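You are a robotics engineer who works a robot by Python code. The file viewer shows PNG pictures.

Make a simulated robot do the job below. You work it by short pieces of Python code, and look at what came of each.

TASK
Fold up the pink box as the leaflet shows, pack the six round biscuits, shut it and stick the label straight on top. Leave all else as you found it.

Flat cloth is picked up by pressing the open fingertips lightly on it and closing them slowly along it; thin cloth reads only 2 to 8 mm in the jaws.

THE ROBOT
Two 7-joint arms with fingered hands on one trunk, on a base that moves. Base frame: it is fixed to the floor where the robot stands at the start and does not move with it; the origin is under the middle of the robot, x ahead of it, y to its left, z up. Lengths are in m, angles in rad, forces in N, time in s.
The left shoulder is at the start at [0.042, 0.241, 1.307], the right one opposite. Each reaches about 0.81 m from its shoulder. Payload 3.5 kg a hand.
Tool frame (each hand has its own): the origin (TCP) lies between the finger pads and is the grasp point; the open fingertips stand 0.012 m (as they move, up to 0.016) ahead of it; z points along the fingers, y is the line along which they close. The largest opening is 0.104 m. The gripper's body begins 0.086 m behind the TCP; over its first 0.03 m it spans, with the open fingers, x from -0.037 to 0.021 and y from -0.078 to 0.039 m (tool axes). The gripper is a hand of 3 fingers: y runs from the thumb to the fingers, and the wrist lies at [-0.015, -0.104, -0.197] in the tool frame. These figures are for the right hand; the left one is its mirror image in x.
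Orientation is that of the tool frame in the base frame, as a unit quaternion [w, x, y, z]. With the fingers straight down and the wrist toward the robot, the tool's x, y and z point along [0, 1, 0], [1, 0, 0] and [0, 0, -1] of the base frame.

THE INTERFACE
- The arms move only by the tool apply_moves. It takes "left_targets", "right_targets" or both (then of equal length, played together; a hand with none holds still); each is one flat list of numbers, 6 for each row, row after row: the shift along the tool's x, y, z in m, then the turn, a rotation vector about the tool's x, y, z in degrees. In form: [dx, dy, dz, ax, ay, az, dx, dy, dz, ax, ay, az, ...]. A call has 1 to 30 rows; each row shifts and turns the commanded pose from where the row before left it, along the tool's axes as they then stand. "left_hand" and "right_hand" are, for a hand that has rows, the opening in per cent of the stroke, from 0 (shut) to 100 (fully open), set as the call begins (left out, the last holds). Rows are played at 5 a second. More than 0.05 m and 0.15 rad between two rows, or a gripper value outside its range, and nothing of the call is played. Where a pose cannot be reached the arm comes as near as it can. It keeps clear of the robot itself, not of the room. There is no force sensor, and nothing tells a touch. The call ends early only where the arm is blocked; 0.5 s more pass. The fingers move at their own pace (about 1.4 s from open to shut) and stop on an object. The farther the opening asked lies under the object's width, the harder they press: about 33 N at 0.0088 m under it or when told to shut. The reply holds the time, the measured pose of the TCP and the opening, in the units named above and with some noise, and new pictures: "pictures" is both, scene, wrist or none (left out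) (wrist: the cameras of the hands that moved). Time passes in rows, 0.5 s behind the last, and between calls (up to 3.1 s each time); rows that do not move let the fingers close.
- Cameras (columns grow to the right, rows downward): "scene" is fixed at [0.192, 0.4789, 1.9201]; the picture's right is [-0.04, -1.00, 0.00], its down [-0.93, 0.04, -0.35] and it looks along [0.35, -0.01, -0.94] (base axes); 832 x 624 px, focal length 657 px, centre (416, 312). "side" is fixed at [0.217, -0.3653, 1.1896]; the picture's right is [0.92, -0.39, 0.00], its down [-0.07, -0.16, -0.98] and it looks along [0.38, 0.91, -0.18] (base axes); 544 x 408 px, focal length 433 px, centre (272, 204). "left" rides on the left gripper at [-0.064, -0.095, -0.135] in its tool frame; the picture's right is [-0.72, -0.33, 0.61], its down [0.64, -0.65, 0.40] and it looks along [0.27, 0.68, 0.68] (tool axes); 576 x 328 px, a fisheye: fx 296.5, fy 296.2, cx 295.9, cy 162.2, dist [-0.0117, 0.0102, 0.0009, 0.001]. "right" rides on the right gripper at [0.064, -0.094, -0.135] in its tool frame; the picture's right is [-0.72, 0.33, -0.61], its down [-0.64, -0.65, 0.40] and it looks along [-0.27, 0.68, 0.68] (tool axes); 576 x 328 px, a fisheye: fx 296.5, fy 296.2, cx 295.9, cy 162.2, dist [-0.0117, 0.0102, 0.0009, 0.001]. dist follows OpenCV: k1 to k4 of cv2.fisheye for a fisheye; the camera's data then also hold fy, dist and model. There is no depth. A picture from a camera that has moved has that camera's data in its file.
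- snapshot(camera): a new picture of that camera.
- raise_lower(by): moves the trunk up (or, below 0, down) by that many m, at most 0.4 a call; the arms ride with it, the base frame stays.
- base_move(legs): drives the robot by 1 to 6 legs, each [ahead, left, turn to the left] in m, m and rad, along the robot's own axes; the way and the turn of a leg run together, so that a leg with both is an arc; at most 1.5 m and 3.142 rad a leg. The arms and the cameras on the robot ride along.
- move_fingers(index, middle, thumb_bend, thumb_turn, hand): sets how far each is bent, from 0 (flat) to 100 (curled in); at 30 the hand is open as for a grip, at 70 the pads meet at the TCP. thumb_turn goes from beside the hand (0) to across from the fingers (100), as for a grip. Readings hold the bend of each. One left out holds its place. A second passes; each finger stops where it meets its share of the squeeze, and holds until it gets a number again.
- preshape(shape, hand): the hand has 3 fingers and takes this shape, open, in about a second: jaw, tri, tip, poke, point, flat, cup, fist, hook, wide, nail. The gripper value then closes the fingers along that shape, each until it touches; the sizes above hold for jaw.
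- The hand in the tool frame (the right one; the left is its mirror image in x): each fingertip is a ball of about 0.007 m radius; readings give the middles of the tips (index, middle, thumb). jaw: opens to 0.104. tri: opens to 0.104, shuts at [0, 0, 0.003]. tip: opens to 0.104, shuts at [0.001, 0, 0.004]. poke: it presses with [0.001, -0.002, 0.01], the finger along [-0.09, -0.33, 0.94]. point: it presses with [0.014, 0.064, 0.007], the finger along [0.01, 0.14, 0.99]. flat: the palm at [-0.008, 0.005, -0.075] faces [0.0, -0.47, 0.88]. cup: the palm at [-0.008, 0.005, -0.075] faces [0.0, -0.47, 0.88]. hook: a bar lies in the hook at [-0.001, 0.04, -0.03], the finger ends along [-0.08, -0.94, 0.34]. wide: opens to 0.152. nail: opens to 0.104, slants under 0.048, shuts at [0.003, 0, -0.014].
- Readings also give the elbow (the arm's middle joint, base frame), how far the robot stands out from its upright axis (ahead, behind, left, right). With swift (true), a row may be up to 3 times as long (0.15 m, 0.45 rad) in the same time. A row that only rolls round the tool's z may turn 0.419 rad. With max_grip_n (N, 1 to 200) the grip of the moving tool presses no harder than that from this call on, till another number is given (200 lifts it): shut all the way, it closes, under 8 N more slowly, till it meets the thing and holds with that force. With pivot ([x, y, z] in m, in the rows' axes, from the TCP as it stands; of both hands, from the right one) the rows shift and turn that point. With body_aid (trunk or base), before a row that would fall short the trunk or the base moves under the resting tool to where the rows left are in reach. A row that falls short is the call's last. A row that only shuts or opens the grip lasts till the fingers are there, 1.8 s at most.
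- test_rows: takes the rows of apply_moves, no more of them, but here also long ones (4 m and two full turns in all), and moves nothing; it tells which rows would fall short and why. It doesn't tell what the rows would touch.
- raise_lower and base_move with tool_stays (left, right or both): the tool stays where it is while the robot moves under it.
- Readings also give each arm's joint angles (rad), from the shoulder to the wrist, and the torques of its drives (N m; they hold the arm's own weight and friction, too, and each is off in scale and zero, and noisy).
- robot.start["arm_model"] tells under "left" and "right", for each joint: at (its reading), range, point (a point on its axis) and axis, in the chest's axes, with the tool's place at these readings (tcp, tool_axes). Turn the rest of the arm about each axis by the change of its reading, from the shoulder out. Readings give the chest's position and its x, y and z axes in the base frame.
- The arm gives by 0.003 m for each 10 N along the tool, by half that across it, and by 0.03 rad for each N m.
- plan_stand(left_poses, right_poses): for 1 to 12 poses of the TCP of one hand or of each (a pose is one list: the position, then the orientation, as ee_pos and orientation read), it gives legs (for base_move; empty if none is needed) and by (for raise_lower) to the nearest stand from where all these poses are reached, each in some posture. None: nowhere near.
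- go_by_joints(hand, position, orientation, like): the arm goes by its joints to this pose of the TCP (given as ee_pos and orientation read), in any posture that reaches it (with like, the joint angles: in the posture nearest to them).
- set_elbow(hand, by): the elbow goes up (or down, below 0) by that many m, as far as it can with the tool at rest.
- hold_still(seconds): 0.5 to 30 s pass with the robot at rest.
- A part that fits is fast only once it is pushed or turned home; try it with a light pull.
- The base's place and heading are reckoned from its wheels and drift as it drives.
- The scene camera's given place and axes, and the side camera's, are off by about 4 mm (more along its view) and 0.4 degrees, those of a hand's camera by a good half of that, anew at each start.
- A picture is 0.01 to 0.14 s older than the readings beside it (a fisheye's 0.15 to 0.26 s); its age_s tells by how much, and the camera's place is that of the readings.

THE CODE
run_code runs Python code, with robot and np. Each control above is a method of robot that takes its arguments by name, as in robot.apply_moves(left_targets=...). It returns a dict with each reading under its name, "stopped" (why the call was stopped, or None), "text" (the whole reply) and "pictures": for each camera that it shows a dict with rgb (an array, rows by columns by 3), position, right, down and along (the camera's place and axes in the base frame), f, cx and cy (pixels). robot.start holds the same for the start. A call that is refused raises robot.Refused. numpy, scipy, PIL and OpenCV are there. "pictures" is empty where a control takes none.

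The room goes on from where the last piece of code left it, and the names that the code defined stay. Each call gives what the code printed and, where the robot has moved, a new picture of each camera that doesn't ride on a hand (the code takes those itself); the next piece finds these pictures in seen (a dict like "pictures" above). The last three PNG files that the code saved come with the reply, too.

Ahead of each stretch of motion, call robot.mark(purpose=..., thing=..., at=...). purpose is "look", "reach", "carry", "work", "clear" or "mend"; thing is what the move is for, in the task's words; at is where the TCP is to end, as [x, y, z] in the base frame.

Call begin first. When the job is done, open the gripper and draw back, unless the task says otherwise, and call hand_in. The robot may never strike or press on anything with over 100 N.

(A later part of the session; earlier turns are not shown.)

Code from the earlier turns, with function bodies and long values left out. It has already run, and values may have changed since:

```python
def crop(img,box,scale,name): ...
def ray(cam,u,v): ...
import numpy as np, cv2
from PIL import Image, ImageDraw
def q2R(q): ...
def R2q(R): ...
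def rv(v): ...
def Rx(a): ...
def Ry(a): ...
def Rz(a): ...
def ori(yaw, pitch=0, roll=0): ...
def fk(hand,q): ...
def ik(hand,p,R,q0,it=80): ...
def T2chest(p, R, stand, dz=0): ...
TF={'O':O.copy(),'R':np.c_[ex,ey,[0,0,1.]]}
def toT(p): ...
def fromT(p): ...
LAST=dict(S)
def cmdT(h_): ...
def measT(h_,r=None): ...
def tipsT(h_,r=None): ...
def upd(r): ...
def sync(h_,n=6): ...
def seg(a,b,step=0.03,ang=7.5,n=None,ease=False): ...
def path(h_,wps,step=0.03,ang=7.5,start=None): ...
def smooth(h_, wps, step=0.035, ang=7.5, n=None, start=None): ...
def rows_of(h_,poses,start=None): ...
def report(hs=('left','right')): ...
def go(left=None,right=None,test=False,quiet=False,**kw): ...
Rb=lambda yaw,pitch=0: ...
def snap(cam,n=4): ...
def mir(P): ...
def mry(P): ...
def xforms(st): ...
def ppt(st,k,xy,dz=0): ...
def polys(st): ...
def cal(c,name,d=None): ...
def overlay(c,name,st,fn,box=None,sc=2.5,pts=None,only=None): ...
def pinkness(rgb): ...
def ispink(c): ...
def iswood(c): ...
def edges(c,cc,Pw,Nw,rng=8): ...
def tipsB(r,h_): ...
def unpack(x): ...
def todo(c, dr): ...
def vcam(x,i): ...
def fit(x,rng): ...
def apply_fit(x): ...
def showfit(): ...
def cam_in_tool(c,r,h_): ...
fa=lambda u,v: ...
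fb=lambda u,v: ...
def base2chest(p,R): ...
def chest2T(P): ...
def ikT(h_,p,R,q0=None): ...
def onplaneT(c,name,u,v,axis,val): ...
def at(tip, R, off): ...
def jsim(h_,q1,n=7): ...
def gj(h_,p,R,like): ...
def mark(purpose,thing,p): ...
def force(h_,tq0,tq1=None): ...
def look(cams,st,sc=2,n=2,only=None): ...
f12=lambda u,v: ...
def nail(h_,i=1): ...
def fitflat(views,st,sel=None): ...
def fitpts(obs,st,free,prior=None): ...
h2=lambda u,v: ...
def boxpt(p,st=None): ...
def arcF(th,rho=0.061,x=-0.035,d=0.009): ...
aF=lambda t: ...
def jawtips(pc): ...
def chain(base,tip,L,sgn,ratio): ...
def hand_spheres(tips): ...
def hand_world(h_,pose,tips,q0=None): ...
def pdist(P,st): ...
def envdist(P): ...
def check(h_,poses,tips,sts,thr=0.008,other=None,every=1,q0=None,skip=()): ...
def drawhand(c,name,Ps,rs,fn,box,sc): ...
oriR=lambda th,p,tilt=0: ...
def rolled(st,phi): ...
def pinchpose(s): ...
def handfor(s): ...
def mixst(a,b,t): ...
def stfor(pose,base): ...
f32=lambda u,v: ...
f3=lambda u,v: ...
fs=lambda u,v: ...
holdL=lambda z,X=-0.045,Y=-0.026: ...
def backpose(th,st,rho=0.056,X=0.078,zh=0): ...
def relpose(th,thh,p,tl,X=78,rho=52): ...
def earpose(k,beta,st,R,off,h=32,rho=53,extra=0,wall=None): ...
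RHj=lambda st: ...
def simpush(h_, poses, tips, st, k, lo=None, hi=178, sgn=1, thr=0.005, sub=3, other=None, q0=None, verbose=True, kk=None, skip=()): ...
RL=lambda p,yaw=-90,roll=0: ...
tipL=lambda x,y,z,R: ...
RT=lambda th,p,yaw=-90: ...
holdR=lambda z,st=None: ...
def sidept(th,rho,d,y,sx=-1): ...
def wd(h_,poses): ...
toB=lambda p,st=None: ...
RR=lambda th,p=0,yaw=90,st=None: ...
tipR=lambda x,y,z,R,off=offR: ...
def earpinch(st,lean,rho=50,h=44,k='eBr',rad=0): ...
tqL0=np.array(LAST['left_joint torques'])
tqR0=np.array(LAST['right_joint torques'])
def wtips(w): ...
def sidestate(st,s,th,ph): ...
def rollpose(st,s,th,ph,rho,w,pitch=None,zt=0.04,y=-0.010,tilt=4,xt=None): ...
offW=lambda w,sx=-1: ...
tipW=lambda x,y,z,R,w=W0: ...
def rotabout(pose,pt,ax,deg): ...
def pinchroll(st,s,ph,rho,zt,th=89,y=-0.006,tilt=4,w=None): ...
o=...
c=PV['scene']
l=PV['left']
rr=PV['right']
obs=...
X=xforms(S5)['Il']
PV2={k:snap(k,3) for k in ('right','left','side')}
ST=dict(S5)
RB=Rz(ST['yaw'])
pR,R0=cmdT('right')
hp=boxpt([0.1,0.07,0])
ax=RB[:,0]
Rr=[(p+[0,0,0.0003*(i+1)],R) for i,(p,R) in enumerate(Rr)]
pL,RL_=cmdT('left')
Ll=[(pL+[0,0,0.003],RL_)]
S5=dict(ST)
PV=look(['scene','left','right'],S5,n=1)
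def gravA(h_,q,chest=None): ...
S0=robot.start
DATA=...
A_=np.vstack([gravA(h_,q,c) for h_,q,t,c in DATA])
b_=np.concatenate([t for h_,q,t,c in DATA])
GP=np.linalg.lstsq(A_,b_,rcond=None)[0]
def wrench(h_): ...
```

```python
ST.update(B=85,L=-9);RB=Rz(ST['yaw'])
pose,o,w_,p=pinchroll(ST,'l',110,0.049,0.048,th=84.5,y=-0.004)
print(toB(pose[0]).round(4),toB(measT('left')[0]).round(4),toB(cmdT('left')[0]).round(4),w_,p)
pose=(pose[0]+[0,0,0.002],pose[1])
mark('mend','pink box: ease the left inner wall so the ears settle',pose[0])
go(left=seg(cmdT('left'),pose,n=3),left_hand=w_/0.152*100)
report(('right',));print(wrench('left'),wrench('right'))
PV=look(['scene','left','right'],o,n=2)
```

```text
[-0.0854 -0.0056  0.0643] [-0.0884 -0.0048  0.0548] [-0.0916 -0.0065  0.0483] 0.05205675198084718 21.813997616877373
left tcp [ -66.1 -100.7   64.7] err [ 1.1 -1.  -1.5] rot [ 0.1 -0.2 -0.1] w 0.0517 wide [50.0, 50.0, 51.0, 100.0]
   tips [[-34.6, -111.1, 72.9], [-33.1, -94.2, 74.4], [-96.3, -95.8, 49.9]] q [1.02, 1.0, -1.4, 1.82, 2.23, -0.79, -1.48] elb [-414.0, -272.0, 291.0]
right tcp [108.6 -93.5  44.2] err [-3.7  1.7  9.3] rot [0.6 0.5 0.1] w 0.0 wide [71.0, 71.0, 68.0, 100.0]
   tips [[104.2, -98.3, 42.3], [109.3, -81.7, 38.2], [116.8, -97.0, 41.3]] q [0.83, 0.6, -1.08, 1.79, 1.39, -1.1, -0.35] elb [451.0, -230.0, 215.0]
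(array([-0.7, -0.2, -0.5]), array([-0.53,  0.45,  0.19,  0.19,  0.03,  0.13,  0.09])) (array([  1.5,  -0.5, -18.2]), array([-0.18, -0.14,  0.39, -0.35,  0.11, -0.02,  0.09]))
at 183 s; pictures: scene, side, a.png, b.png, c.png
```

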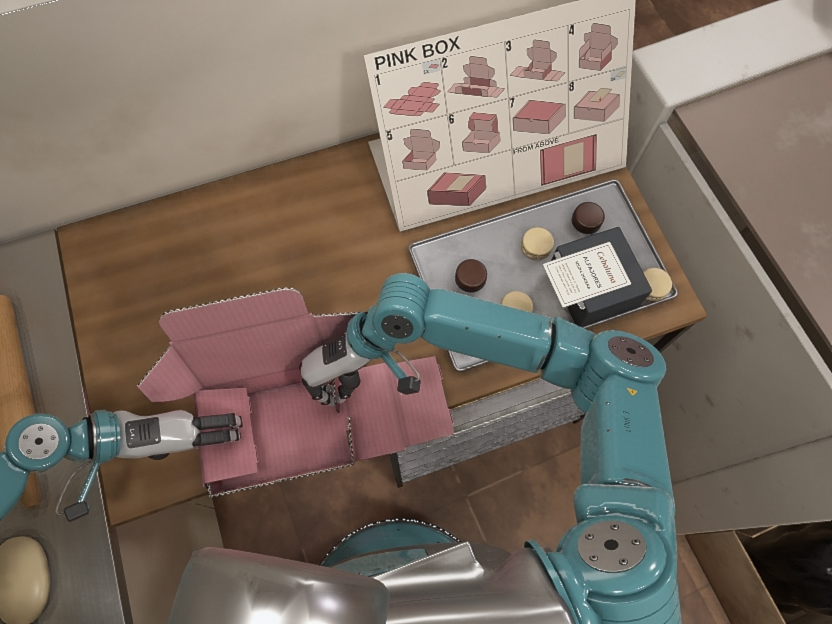

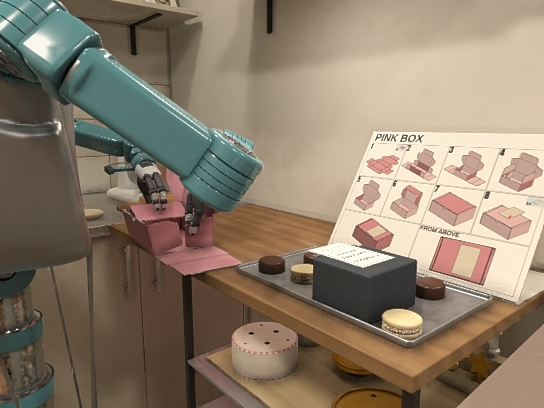

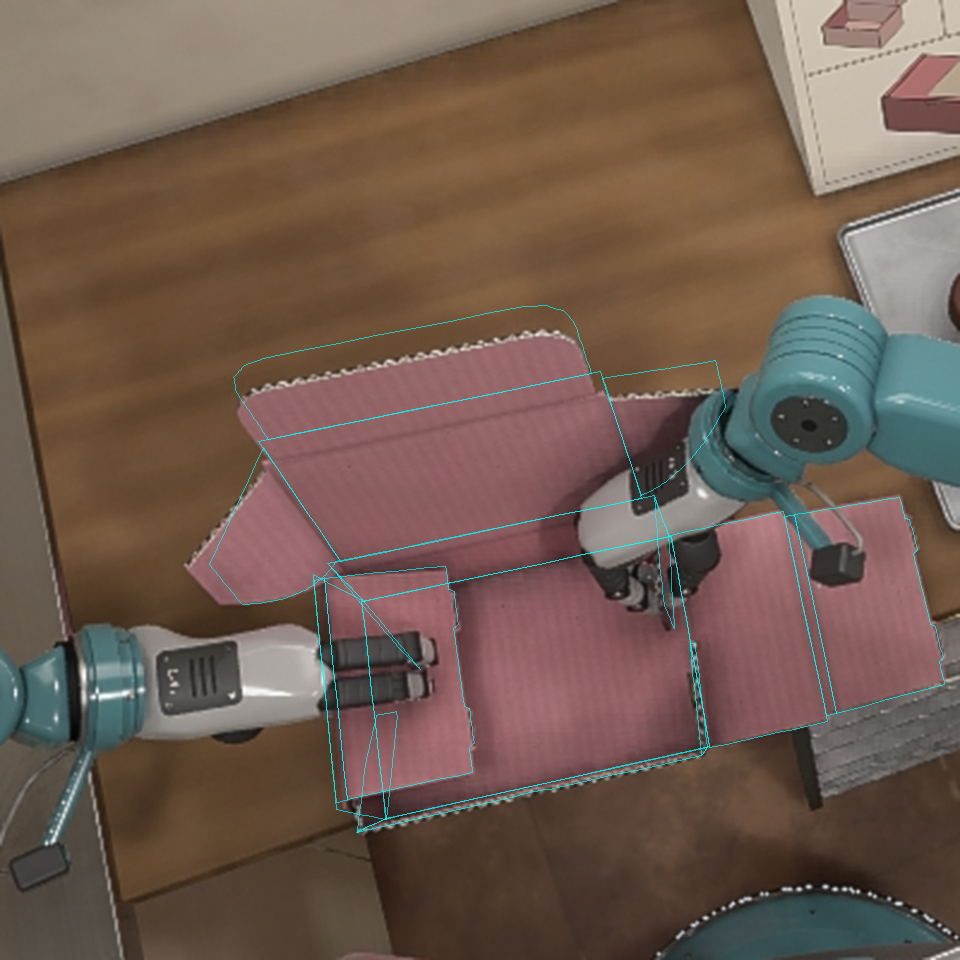

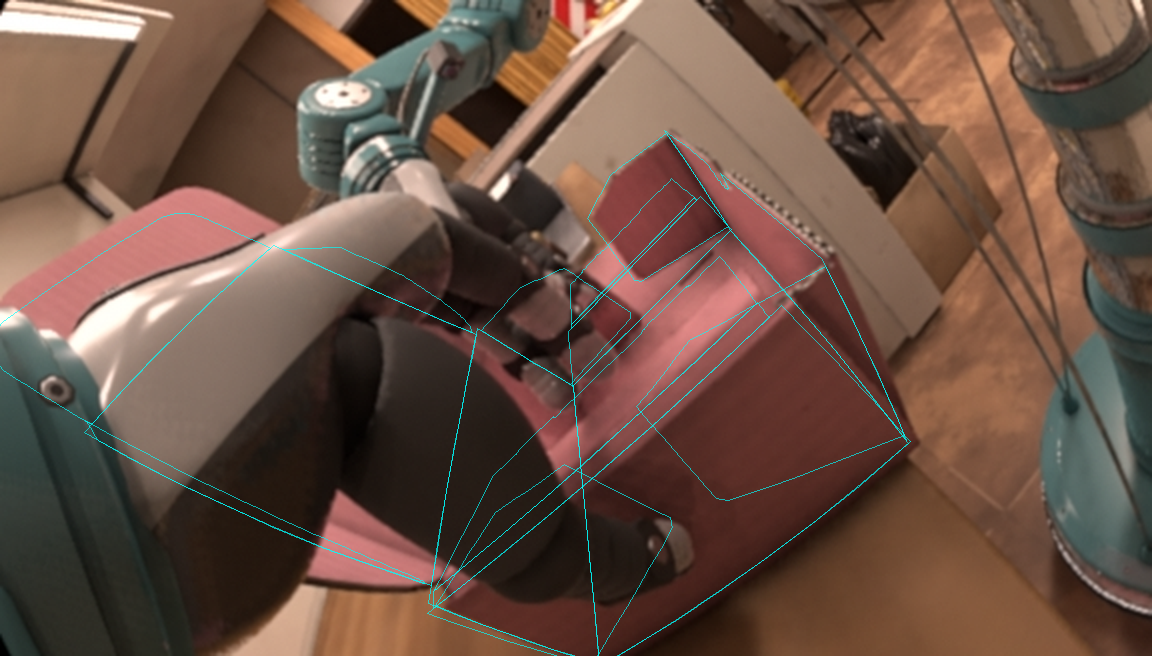

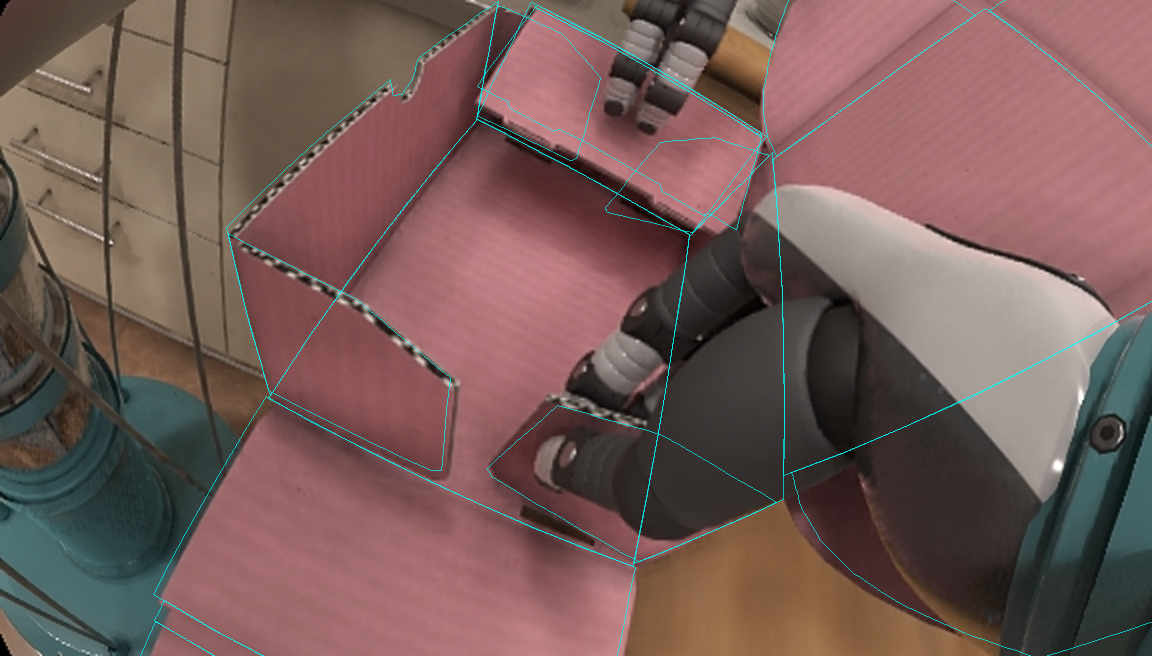

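```python
PV2={k:snap(k,4) for k in ('right','left')}
crop(PV2['left']['rgb'],(340,100,480,240),8,'a.png');crop(PV2['right']['rgb'],(220,0,400,130),7,'b.png');crop(PV2['left']['rgb'],(170,240,290,328),9,'c.png')
```

```text
at 183 s; pictures: a.png, b.png, c.png
```

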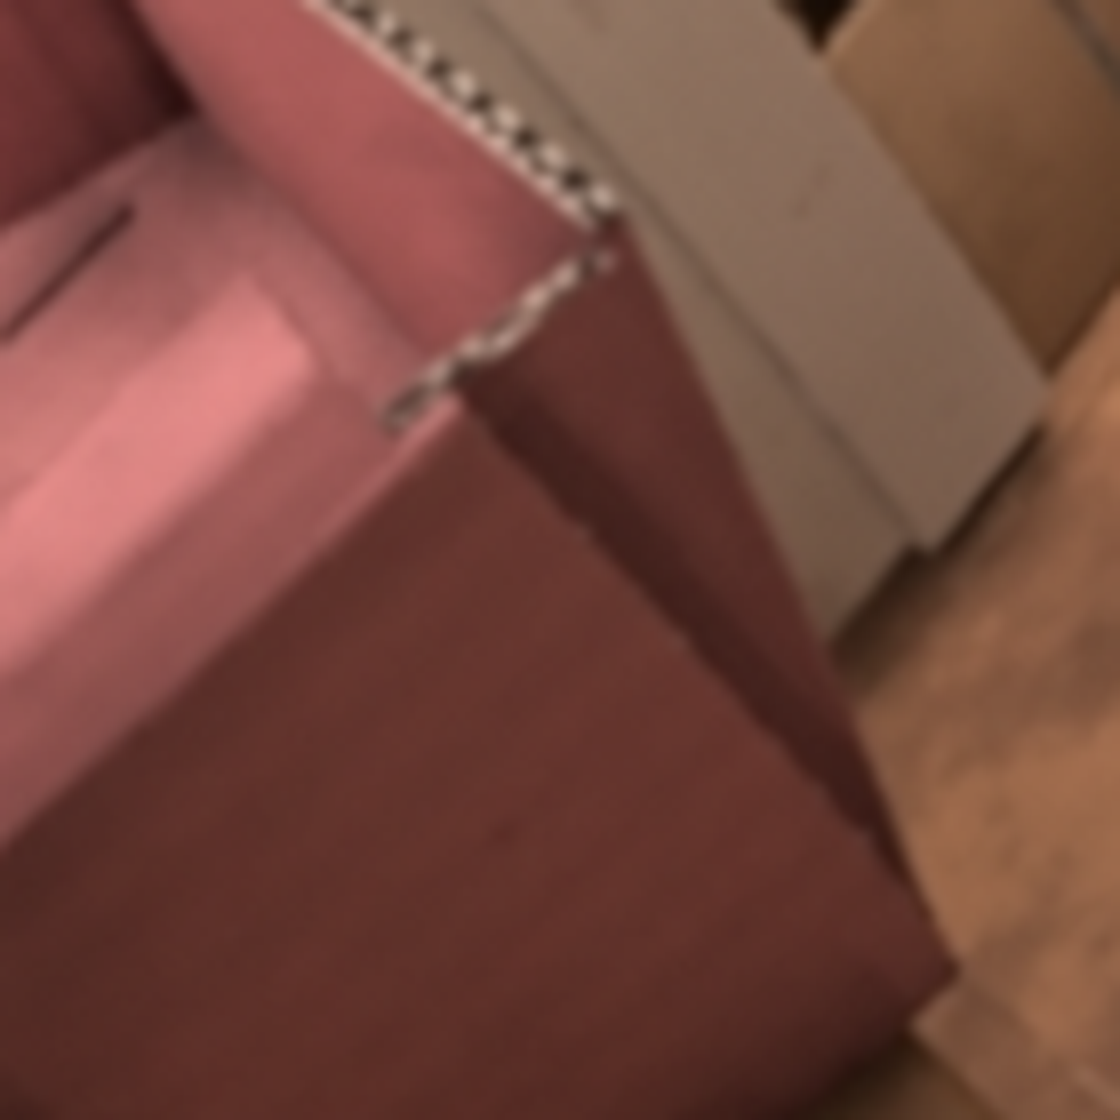

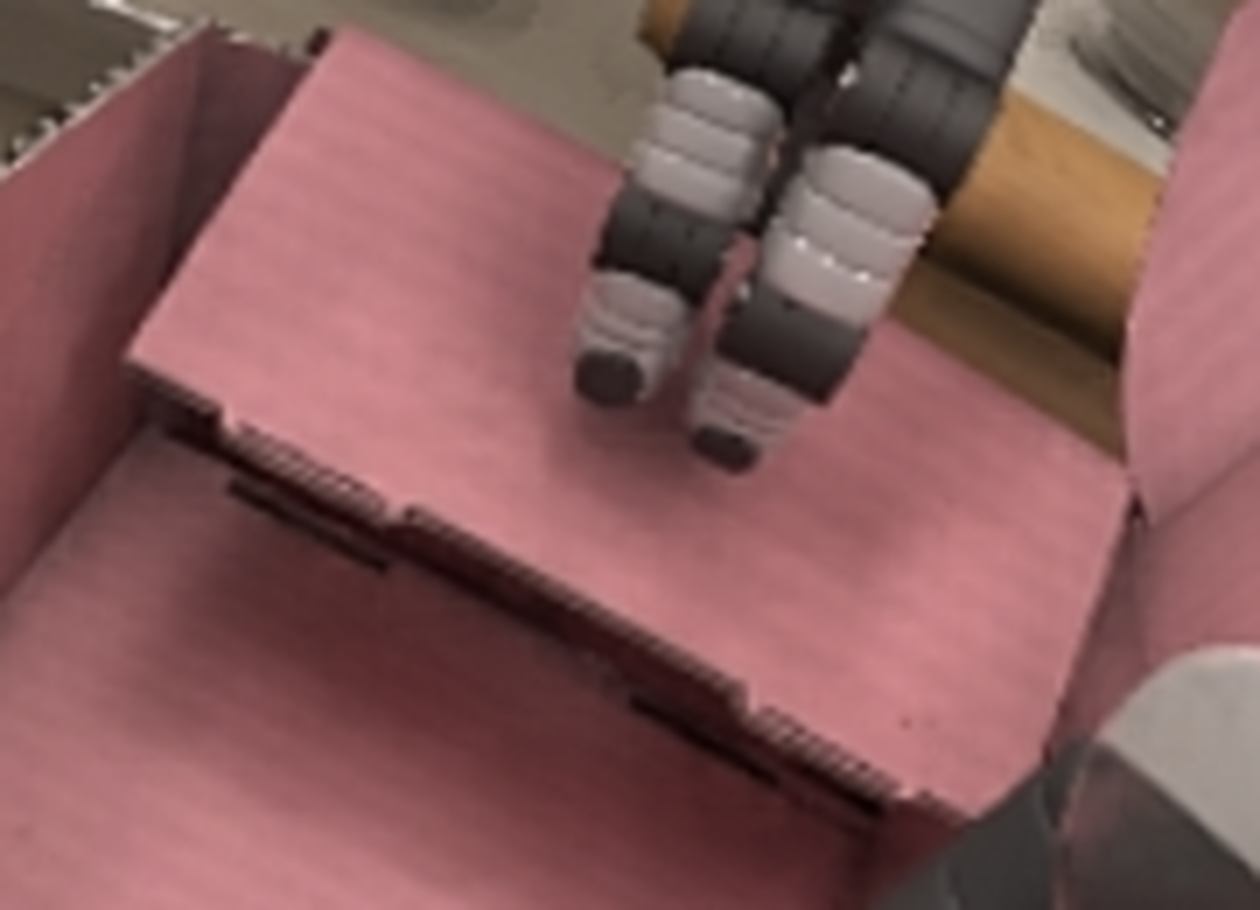

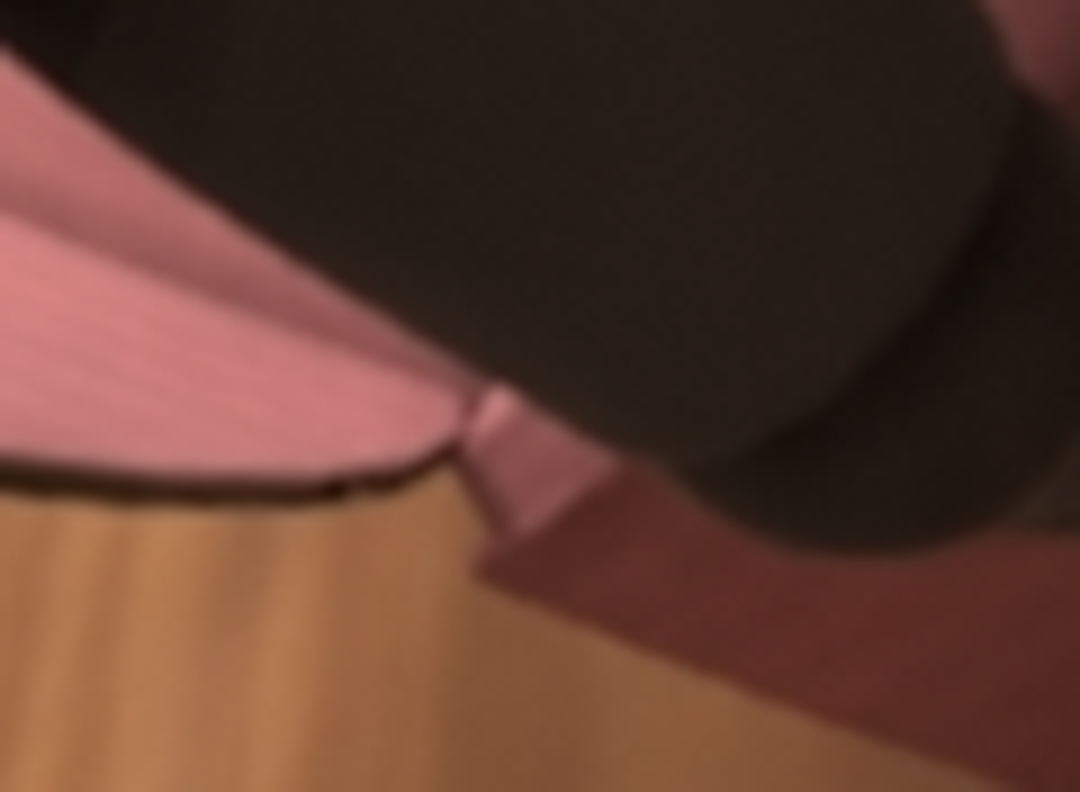

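```python
l=PV2['left'];rr=PV2['right'];c=PV['scene']
fa_=lambda u,v:(340+u/8-.5,100+v/8-.5);fb_=lambda u,v:(220+u/7-.5,v/7-.5);fc_=lambda u,v:(170+u/9-.5,240+v/9-.5)
obs=[(c,'scene','Ir',(255.6,-63.8),fs(944,686)),(c,'scene','Ir',(255.6,63.8),fs(902,495)),(c,'scene','L',(93,279),fs(606,391)),(c,'scene','L',(-93,279),fs(264,460)),(c,'scene','F',(100.7,-142.7),fs(703,754)),(c,'scene','Il',(-255.6,-63.8),fs(474,773)),(c,'scene','Il',(-255.6,63.8),fs(447,568)),(c,'scene','fl',(-156.8,250),fs(186,570)),
(l,'left','F',(-100.7,-142.7),fa_(612,215)),(l,'left','Ol',(-177.7,-70.8),fa_(460,395)),(l,'left','Ol',(-102,-70.8),fa_(952,958)),(l,'left','Rl',(-184.5,-67),fa_(325,365)),(l,'left','Il',(-255.6,-63.8),fa_(245,275)),(l,'left','Ol',(-177.7,70.8),fc_(470,570)),(l,'left','Rl',(-184.5,67),fc_(465,435)),(rr,'right','Il',(-255.6,-63.8),fb_(128,360)),(rr,'right','F',(-100.7,-142.7),fb_(208,28)),(rr,'right','Rl',(-184.5,-67),fb_(342,28)),(rr,'right','Rl',(-184.5,67),fb_(1128,468))]
S5=dict(o);S5.update(Rl=55,Il=60,B=88)
S5=fitpts(obs,S5,['x','y','yaw','B','L','fl','F','Ol','Rl','Il'])
cc=cal(l,'left');X=xforms(S5)['F']
for uv,h_ in (((590,258),70.5),((500,335),70),((392,418),69.5)):
    o_,d_=ray(cc,*fa_(*uv));o_=(toT(o_)-X[1])@X[0];d_=d_@TF['R']@X[0];t=(-(0.070+h_/1000)-o_[1])/d_[1];print(((o_+d_*t)*1000).round(1))
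print([toB(t,S5).round(4) for t in tipsT('left')])
X=xforms(S5)['Il'];print('tips in inner coords',(((tipsT('left')-X[1])@X[0])*1000+[184.5,0,0]).round(1))
for b,f in ((90,'a.png'),(100,'b.png')):
    S5['eFl']=b;overlay(l,'left',S5,f,box=(340,100,480,240),sc=7,only=['F','eFl','Ol','Rl','Il'])
```

```text
{'x': 17.5, 'y': -106.8, 'yaw': -6.9, 'B': 105.2, 'L': -37.8, 'fl': 38.7, 'F': 78.2, 'Ol': 86.0, 'Rl': 83.9, 'Il': 32.3} res [ 0.3  0.3 -1.1  1.8 -0.9 -0.1  0.1  0.3 -0.7  1.8 -0.   2.2 -0.2  2.4  0.1 -0.1 -2.3  0.1 -4.4 -1.6 -0.6 -1.1  0.1  0.3 -0.2 -0.1 -6.6  0.4 -3.4  4.2 -4.5
 -2.  -2.1 -4.4 -3.6 -1.5 -1.8  0.7]
[-101.  -140.5    1.5]
[-101.5 -140.     8.8]
[-101.6 -139.5   17. ]
[array([-0.0512, -0.0105,  0.0729]), array([-0.0518,  0.0064,  0.0744]), array([-0.1143, -0.0027,  0.0499])]
tips in inner coords [[-47.2 -10.5 -15.1]
 [-46.1   6.4 -16.3]
 [  2.6  -2.7  30. ]]
at 183 s; pictures: a.png, b.png
```

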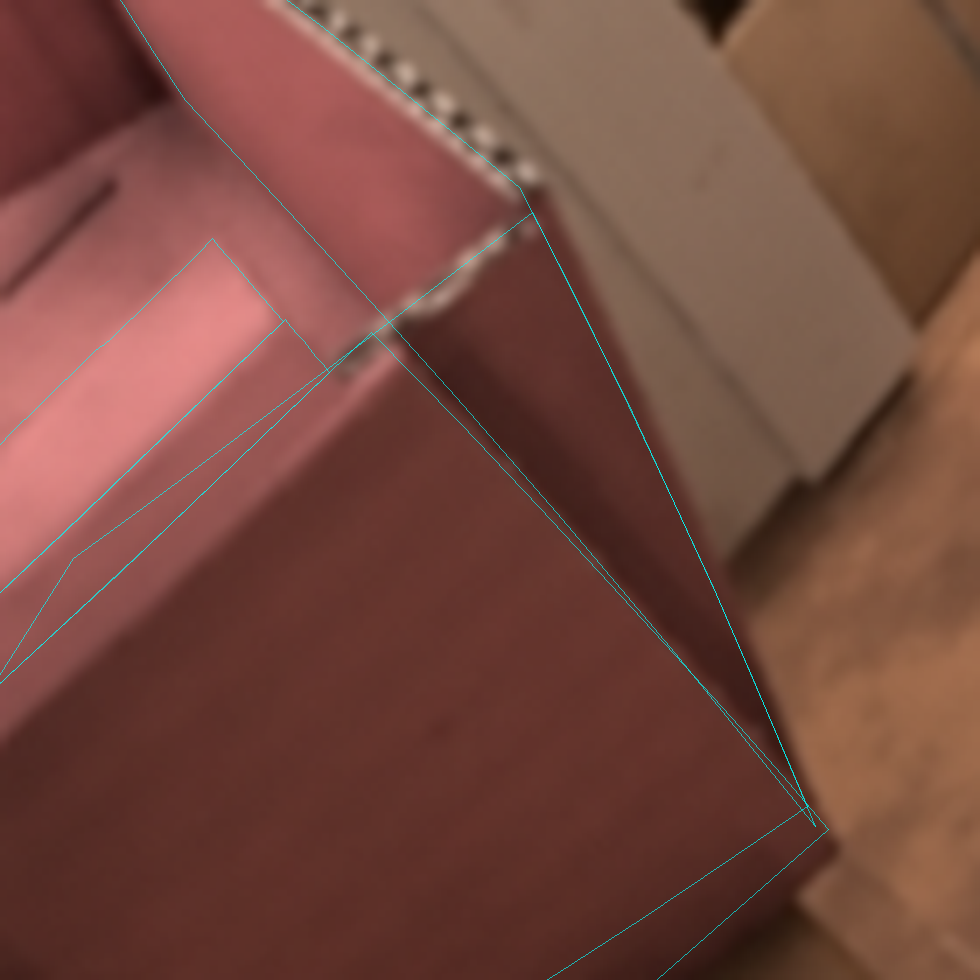

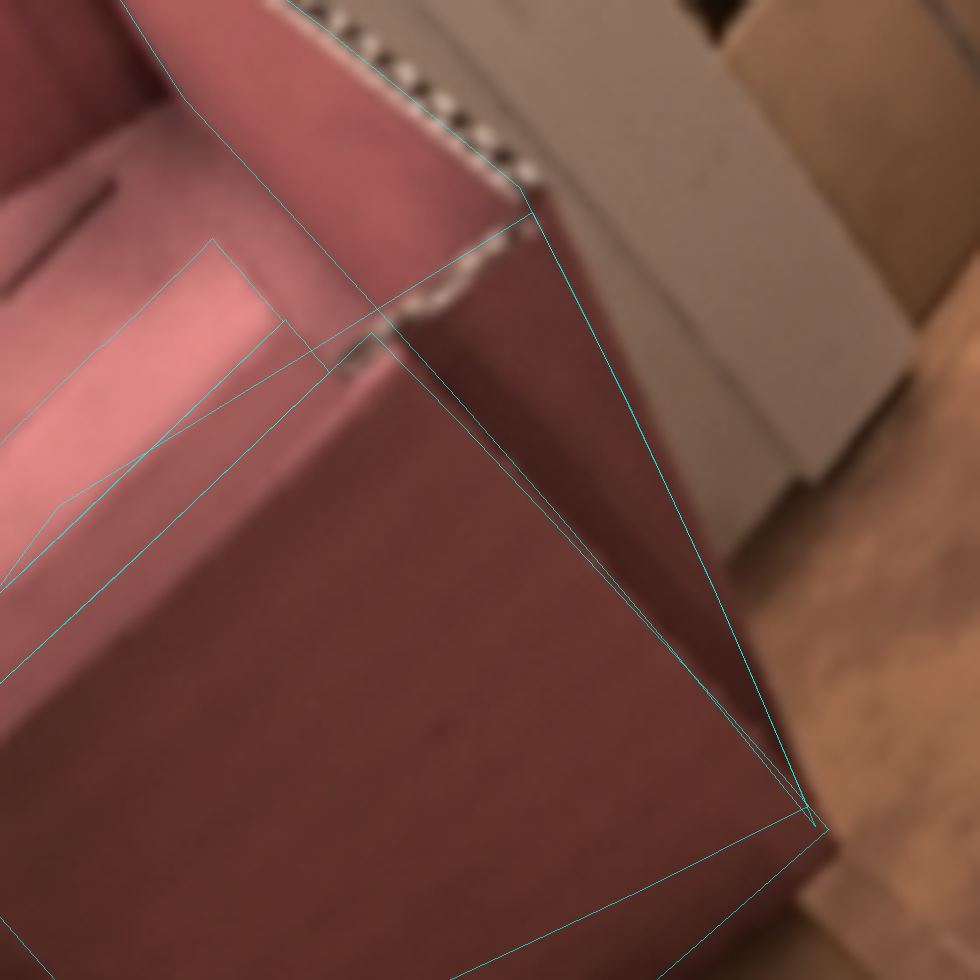

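```python
ST.update(x=18.0,y=-105.8,yaw=-7.0,B=86,L=-8,fl=42,eFl=88,F=78);RB=Rz(ST['yaw'])
mark('work','pink box: roll the left inner wall down',boxpt([-0.097,0,0.04]))
for ph,rho,zt in ((128,0.047,0.046),(142,0.046,0.043)):
    pose,o,w_,p=pinchroll(ST,'l',ph,rho,zt,th=86,y=-0.006,tilt=6)
    sg=seg(cmdT('left'),pose,n=5);go(left=[sg[2],sg[4]],left_hand=w_/0.152*100)
    f=wrench('left')[0];print(ph,round(w_,4),f)
    if np.linalg.norm(f)>11: break
PV=look(['scene','left','right'],o,n=2)
```

```text
left tcp [ -67.8 -101.4   57.2] err [0.3 1.7 1.2] rot [ 0.2 -0.4  0.2] w 0.0419 wide [54.0, 54.0, 55.0, 100.0]
   tips [[-40.7, -111.1, 58.3], [-37.6, -93.9, 60.2], [-93.8, -97.8, 49.0]] q [1.14, 1.0, -1.52, 1.93, 1.92, -0.72, -1.19] elb [-413.0, -262.0, 306.0]
128 0.043 [-1.9 -1.  -3. ]
left tcp [ -69.4 -101.4   55.8] err [1.4 1.3 6. ] rot [ 0.1 -0.9 -0.2] w 0.039 wide [54.0, 54.0, 56.0, 100.0]
   tips [[-42.2, -111.0, 54.5], [-39.1, -94.8, 56.7], [-93.5, -97.6, 49.8]] q [1.2, 0.98, -1.57, 1.96, 1.78, -0.74, -1.03] elb [-409.0, -253.0, 316.0]
142 0.0352 [ -1.5   0.7 -14.4]
at 185 s; pictures: scene, side, a.png, b.png, c.png
```

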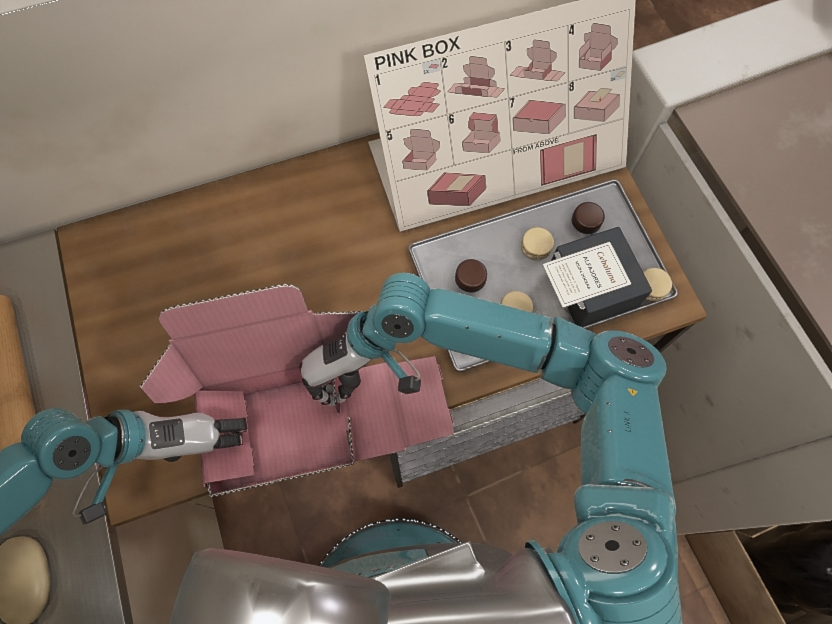

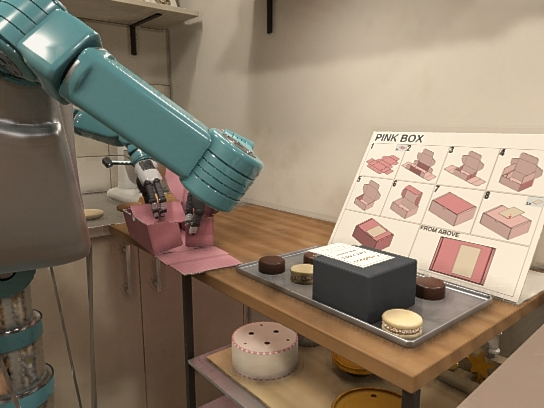

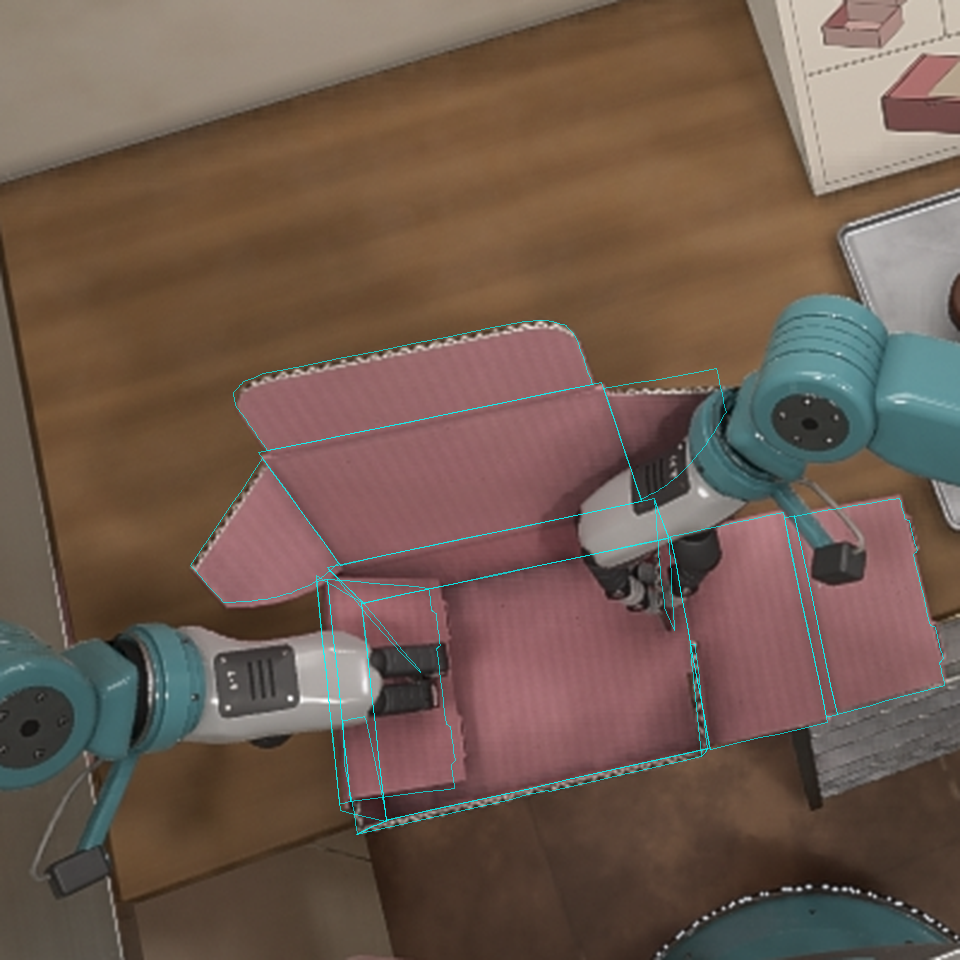

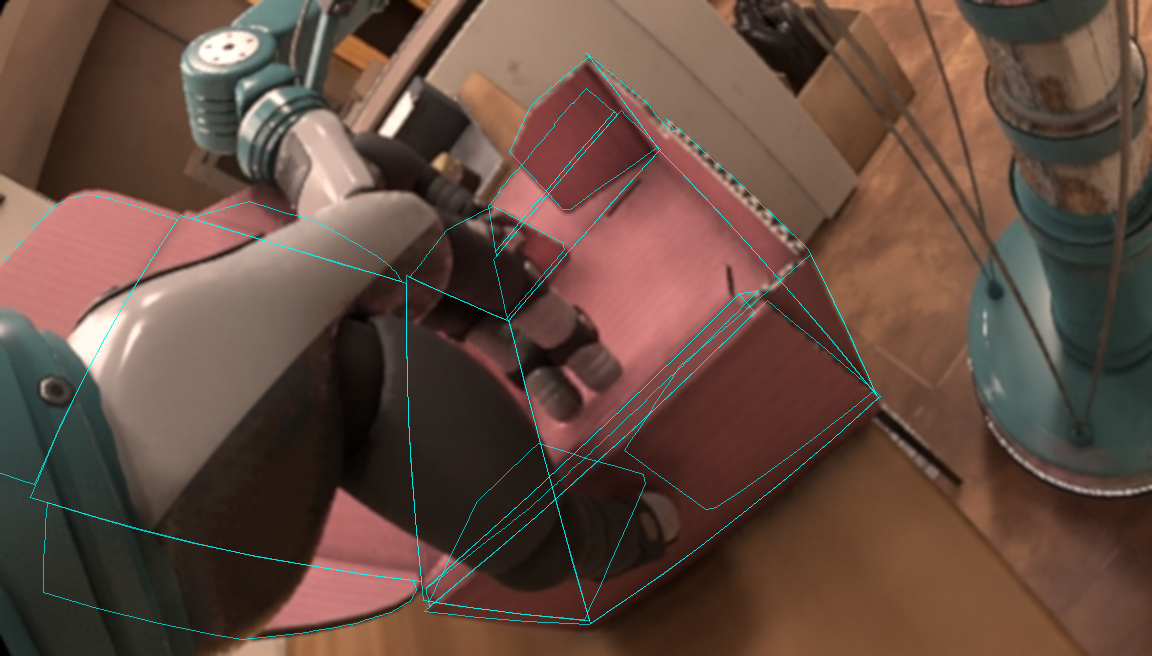

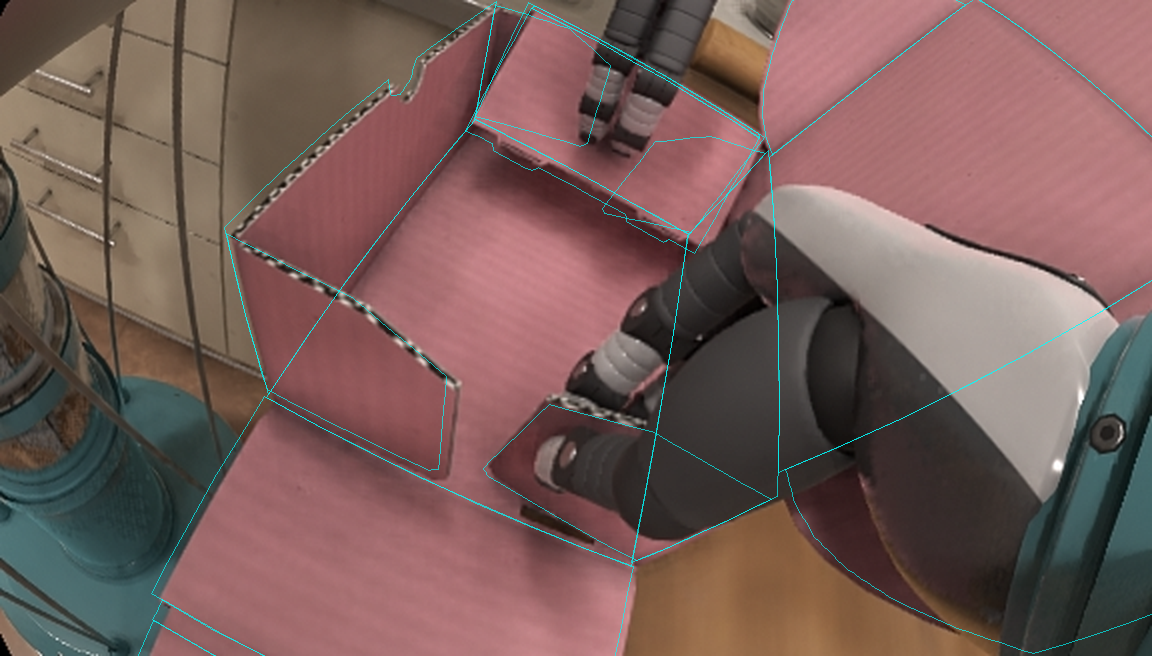

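```python
PV2={k:snap(k,5) for k in ('right','left','side')}
def enh(img,box,sc,fn,g=0.7):
    a=img[box[1]:box[3],box[0]:box[2]].astype(float);a=(a/np.percentile(a,99.5)).clip(0,1)**g*255
    Image.fromarray(a.astype('uint8')).resize(((box[2]-box[0])*sc,(box[3]-box[1])*sc),Image.BICUBIC).save(fn)
enh(PV2['left']['rgb'],(340,110,420,190),13,'a.png',1.0);enh(PV2['right']['rgb'],(220,0,400,150),7,'b.png',0.55);enh(PV2['side']['rgb'],(135,195,215,260),14,'c.png',0.55)
```

```text
at 185 s; pictures: a.png, b.png, c.png
```

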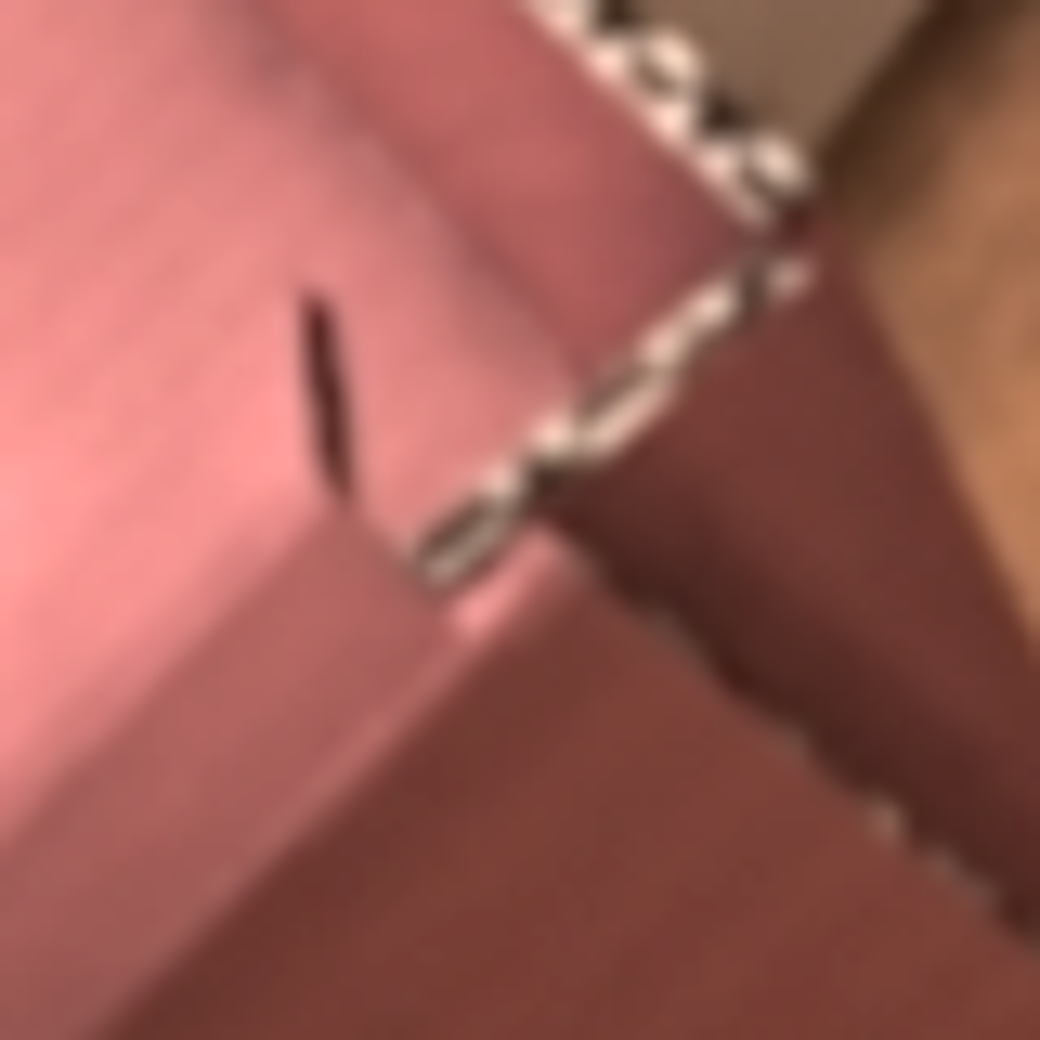

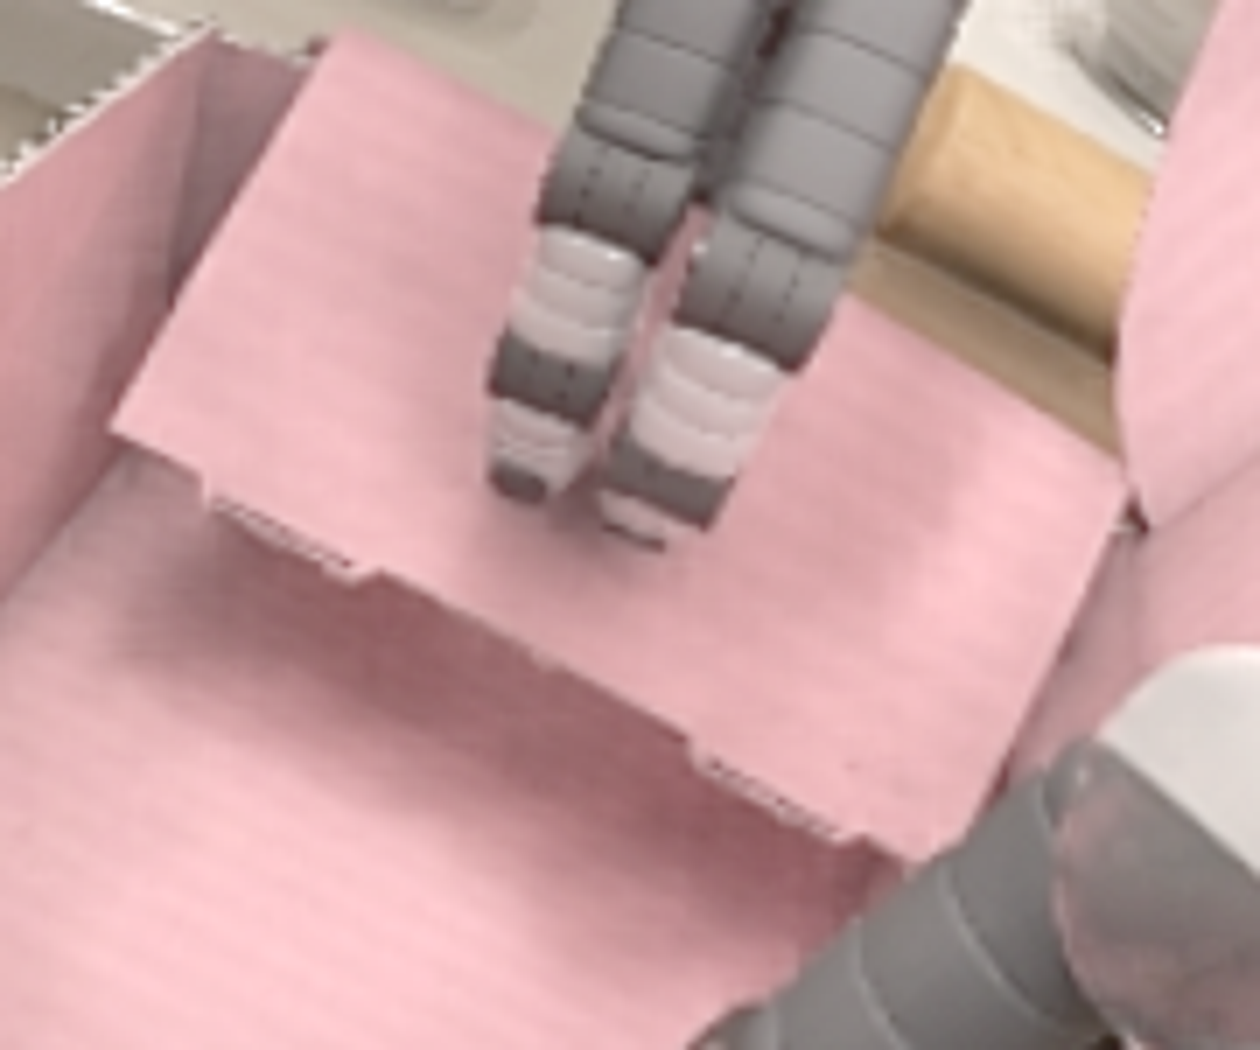

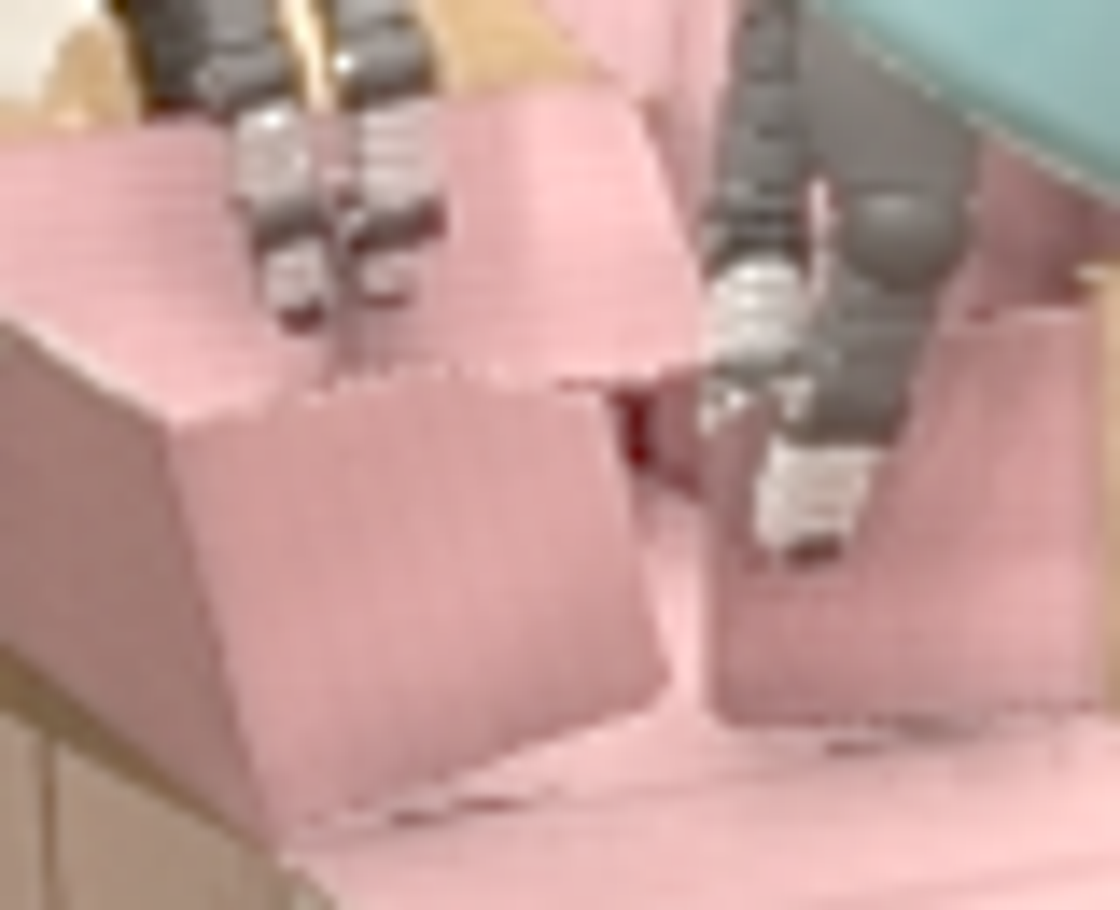

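```python
def onboxplane(c,name,uv,axis,val,st=None):
    st=st or ST;o,d=ray(cal(c,name),*uv);o=toB(toT(o),st);d=Rz(-st['yaw'])@(d@TF['R']);return o+d*(val-o[axis])/d[axis]
l=PV2['left'];f13=lambda u,v:(340+u/13-.5,110+v/13-.5)
print('cam',toB(toT(cal(l,'left')['position'])).round(3))
for nm,uv,y in (('outer top in',(535,525),-0.0708),('outer top out',(565,565),-0.0708),('ridge start',(462,625),-0.067),('ridge end',(345,505),-0.067),('inner tip',(315,290),-0.0638),('ear at ridge',(430,565),-0.067),('ear at corner',(780,275),-0.0835),('F corner',(800,190),-0.085)):
    print(nm,(onboxplane(l,'left',f13(*uv),1,y)*1000).round(1))
rr=PV2['right'];print('cam',toB(toT(cal(rr,'right')['position'])).round(3))
cl,cr=cal(l,'left'),cal(rr,'right')
def tri2(a):
    A=np.zeros((3,3));b=np.zeros(3);R_=[]
    for c,uv in a:
        o,d=ray(c,*uv);d=d/np.linalg.norm(d);M=np.eye(3)-np.outer(d,d);A+=M;b+=M@o;R_.append((o,M))
    p=np.linalg.solve(A,b);return (toB(toT(p))*1000).round(1),[round(float(np.linalg.norm(M@(p-o))*1000),1) for o,M in R_]
print('tip',tri2([(cl,f13(315,290)),(cr,fb_(112,430))]));print('ridge end',tri2([(cl,f13(345,505)),(cr,fb_(343,28))]));print('F corner',tri2([(cl,f13(800,200)),(cr,fb_(210,28))]))
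print([toB(t).round(4) for t in tipsT('left')])
sd=PV2['side'];f14=lambda u,v:(135+u/14-.5,195+v/14-.5)
for uv in ((650,465),(700,500)): print('under',(onboxplane(sd,'side',f14(*uv),2,0.004)*1000).round(1))
```

```text
cam [-0.195 -0.083  0.17 ]
outer top in [-111.9  -70.8   81.5]
outer top out [-114.4  -70.8   81.9]
ridge start [-112.8  -67.    81.5]
ridge end [-109.   -67.    85.2]
inner tip [-51.1 -63.8  40.1]
ear at ridge [-108.1  -67.    79.6]
ear at corner [-208.8  -83.5  185. ]
F corner [-28.3 -85.   -3.6]
cam [ 0.185 -0.019  0.183]
tip (array([-44.7, -61.9,  34.1]), [1.1, 1.1])
ridge end (array([-101.3,  -64.9,   77.5]), [0.6, 0.6])
F corner (array([-99. , -82.8,  69.4]), [1.2, 1.2])
[array([-0.0592, -0.0125,  0.0545]), array([-0.058 ,  0.0039,  0.0567]), array([-0.1117, -0.0054,  0.0498])]
under [-90.6  66.    4. ]
under [-58.9  63.7   4. ]
at 185 s; pictures: none, as the robot has not moved
```

```python
pL,RL_=cmdT('left');ex_=RB[:,0]
pose,o,w_,p=pinchroll(ST,'l',120,0.047,0.047,th=90,y=-0.006,tilt=6)
print(toB(pL).round(4),toB(pose[0]).round(4),w_,p)
mark('mend','pink box: free the left inner wall from the ear',pose[0])
r1=(pL-0.003*ex_+[0,0,0.001],RL_);r2=(pL-0.005*ex_+[0,0,0.002],RL_)
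r3=(pL-0.004*ex_+[0,0,0.011],seg((pL,RL_),pose,n=2)[0][1])
go(left=[r1,r2,r2,r3],quiet=True);print(wrench('left')[0])
go(left=seg(cmdT('left'),pose,n=2),left_hand=w_/0.152*100);print(wrench('left')[0])
PV=look(['scene','left','right'],o,n=2)
enh(PV['left']['rgb'],(340,100,440,200),10,'a.png',1.0)
```

```text
[-0.0886 -0.0078  0.0498] [-0.081  -0.0078  0.0582] 0.04656416831963757 11.683215079156364
[-4.1 -0.3 -1.3]
left tcp [ -66.1 -101.5   57. ] err [-2.8  2.2 -1.2] rot [ 0.1 -0.1  0.3] w 0.0457 wide [51.0, 51.0, 54.0, 100.0]
   tips [[-35.3, -111.5, 59.0], [-33.9, -94.5, 60.9], [-94.3, -97.5, 48.4]] q [1.14, 1.0, -1.52, 1.94, 1.91, -0.72, -1.17] elb [-412.0, -257.0, 308.0]
[ 3.4 -0.2 -2.8]
at 188 s; pictures: scene, side, b.png, c.png, a.png
```

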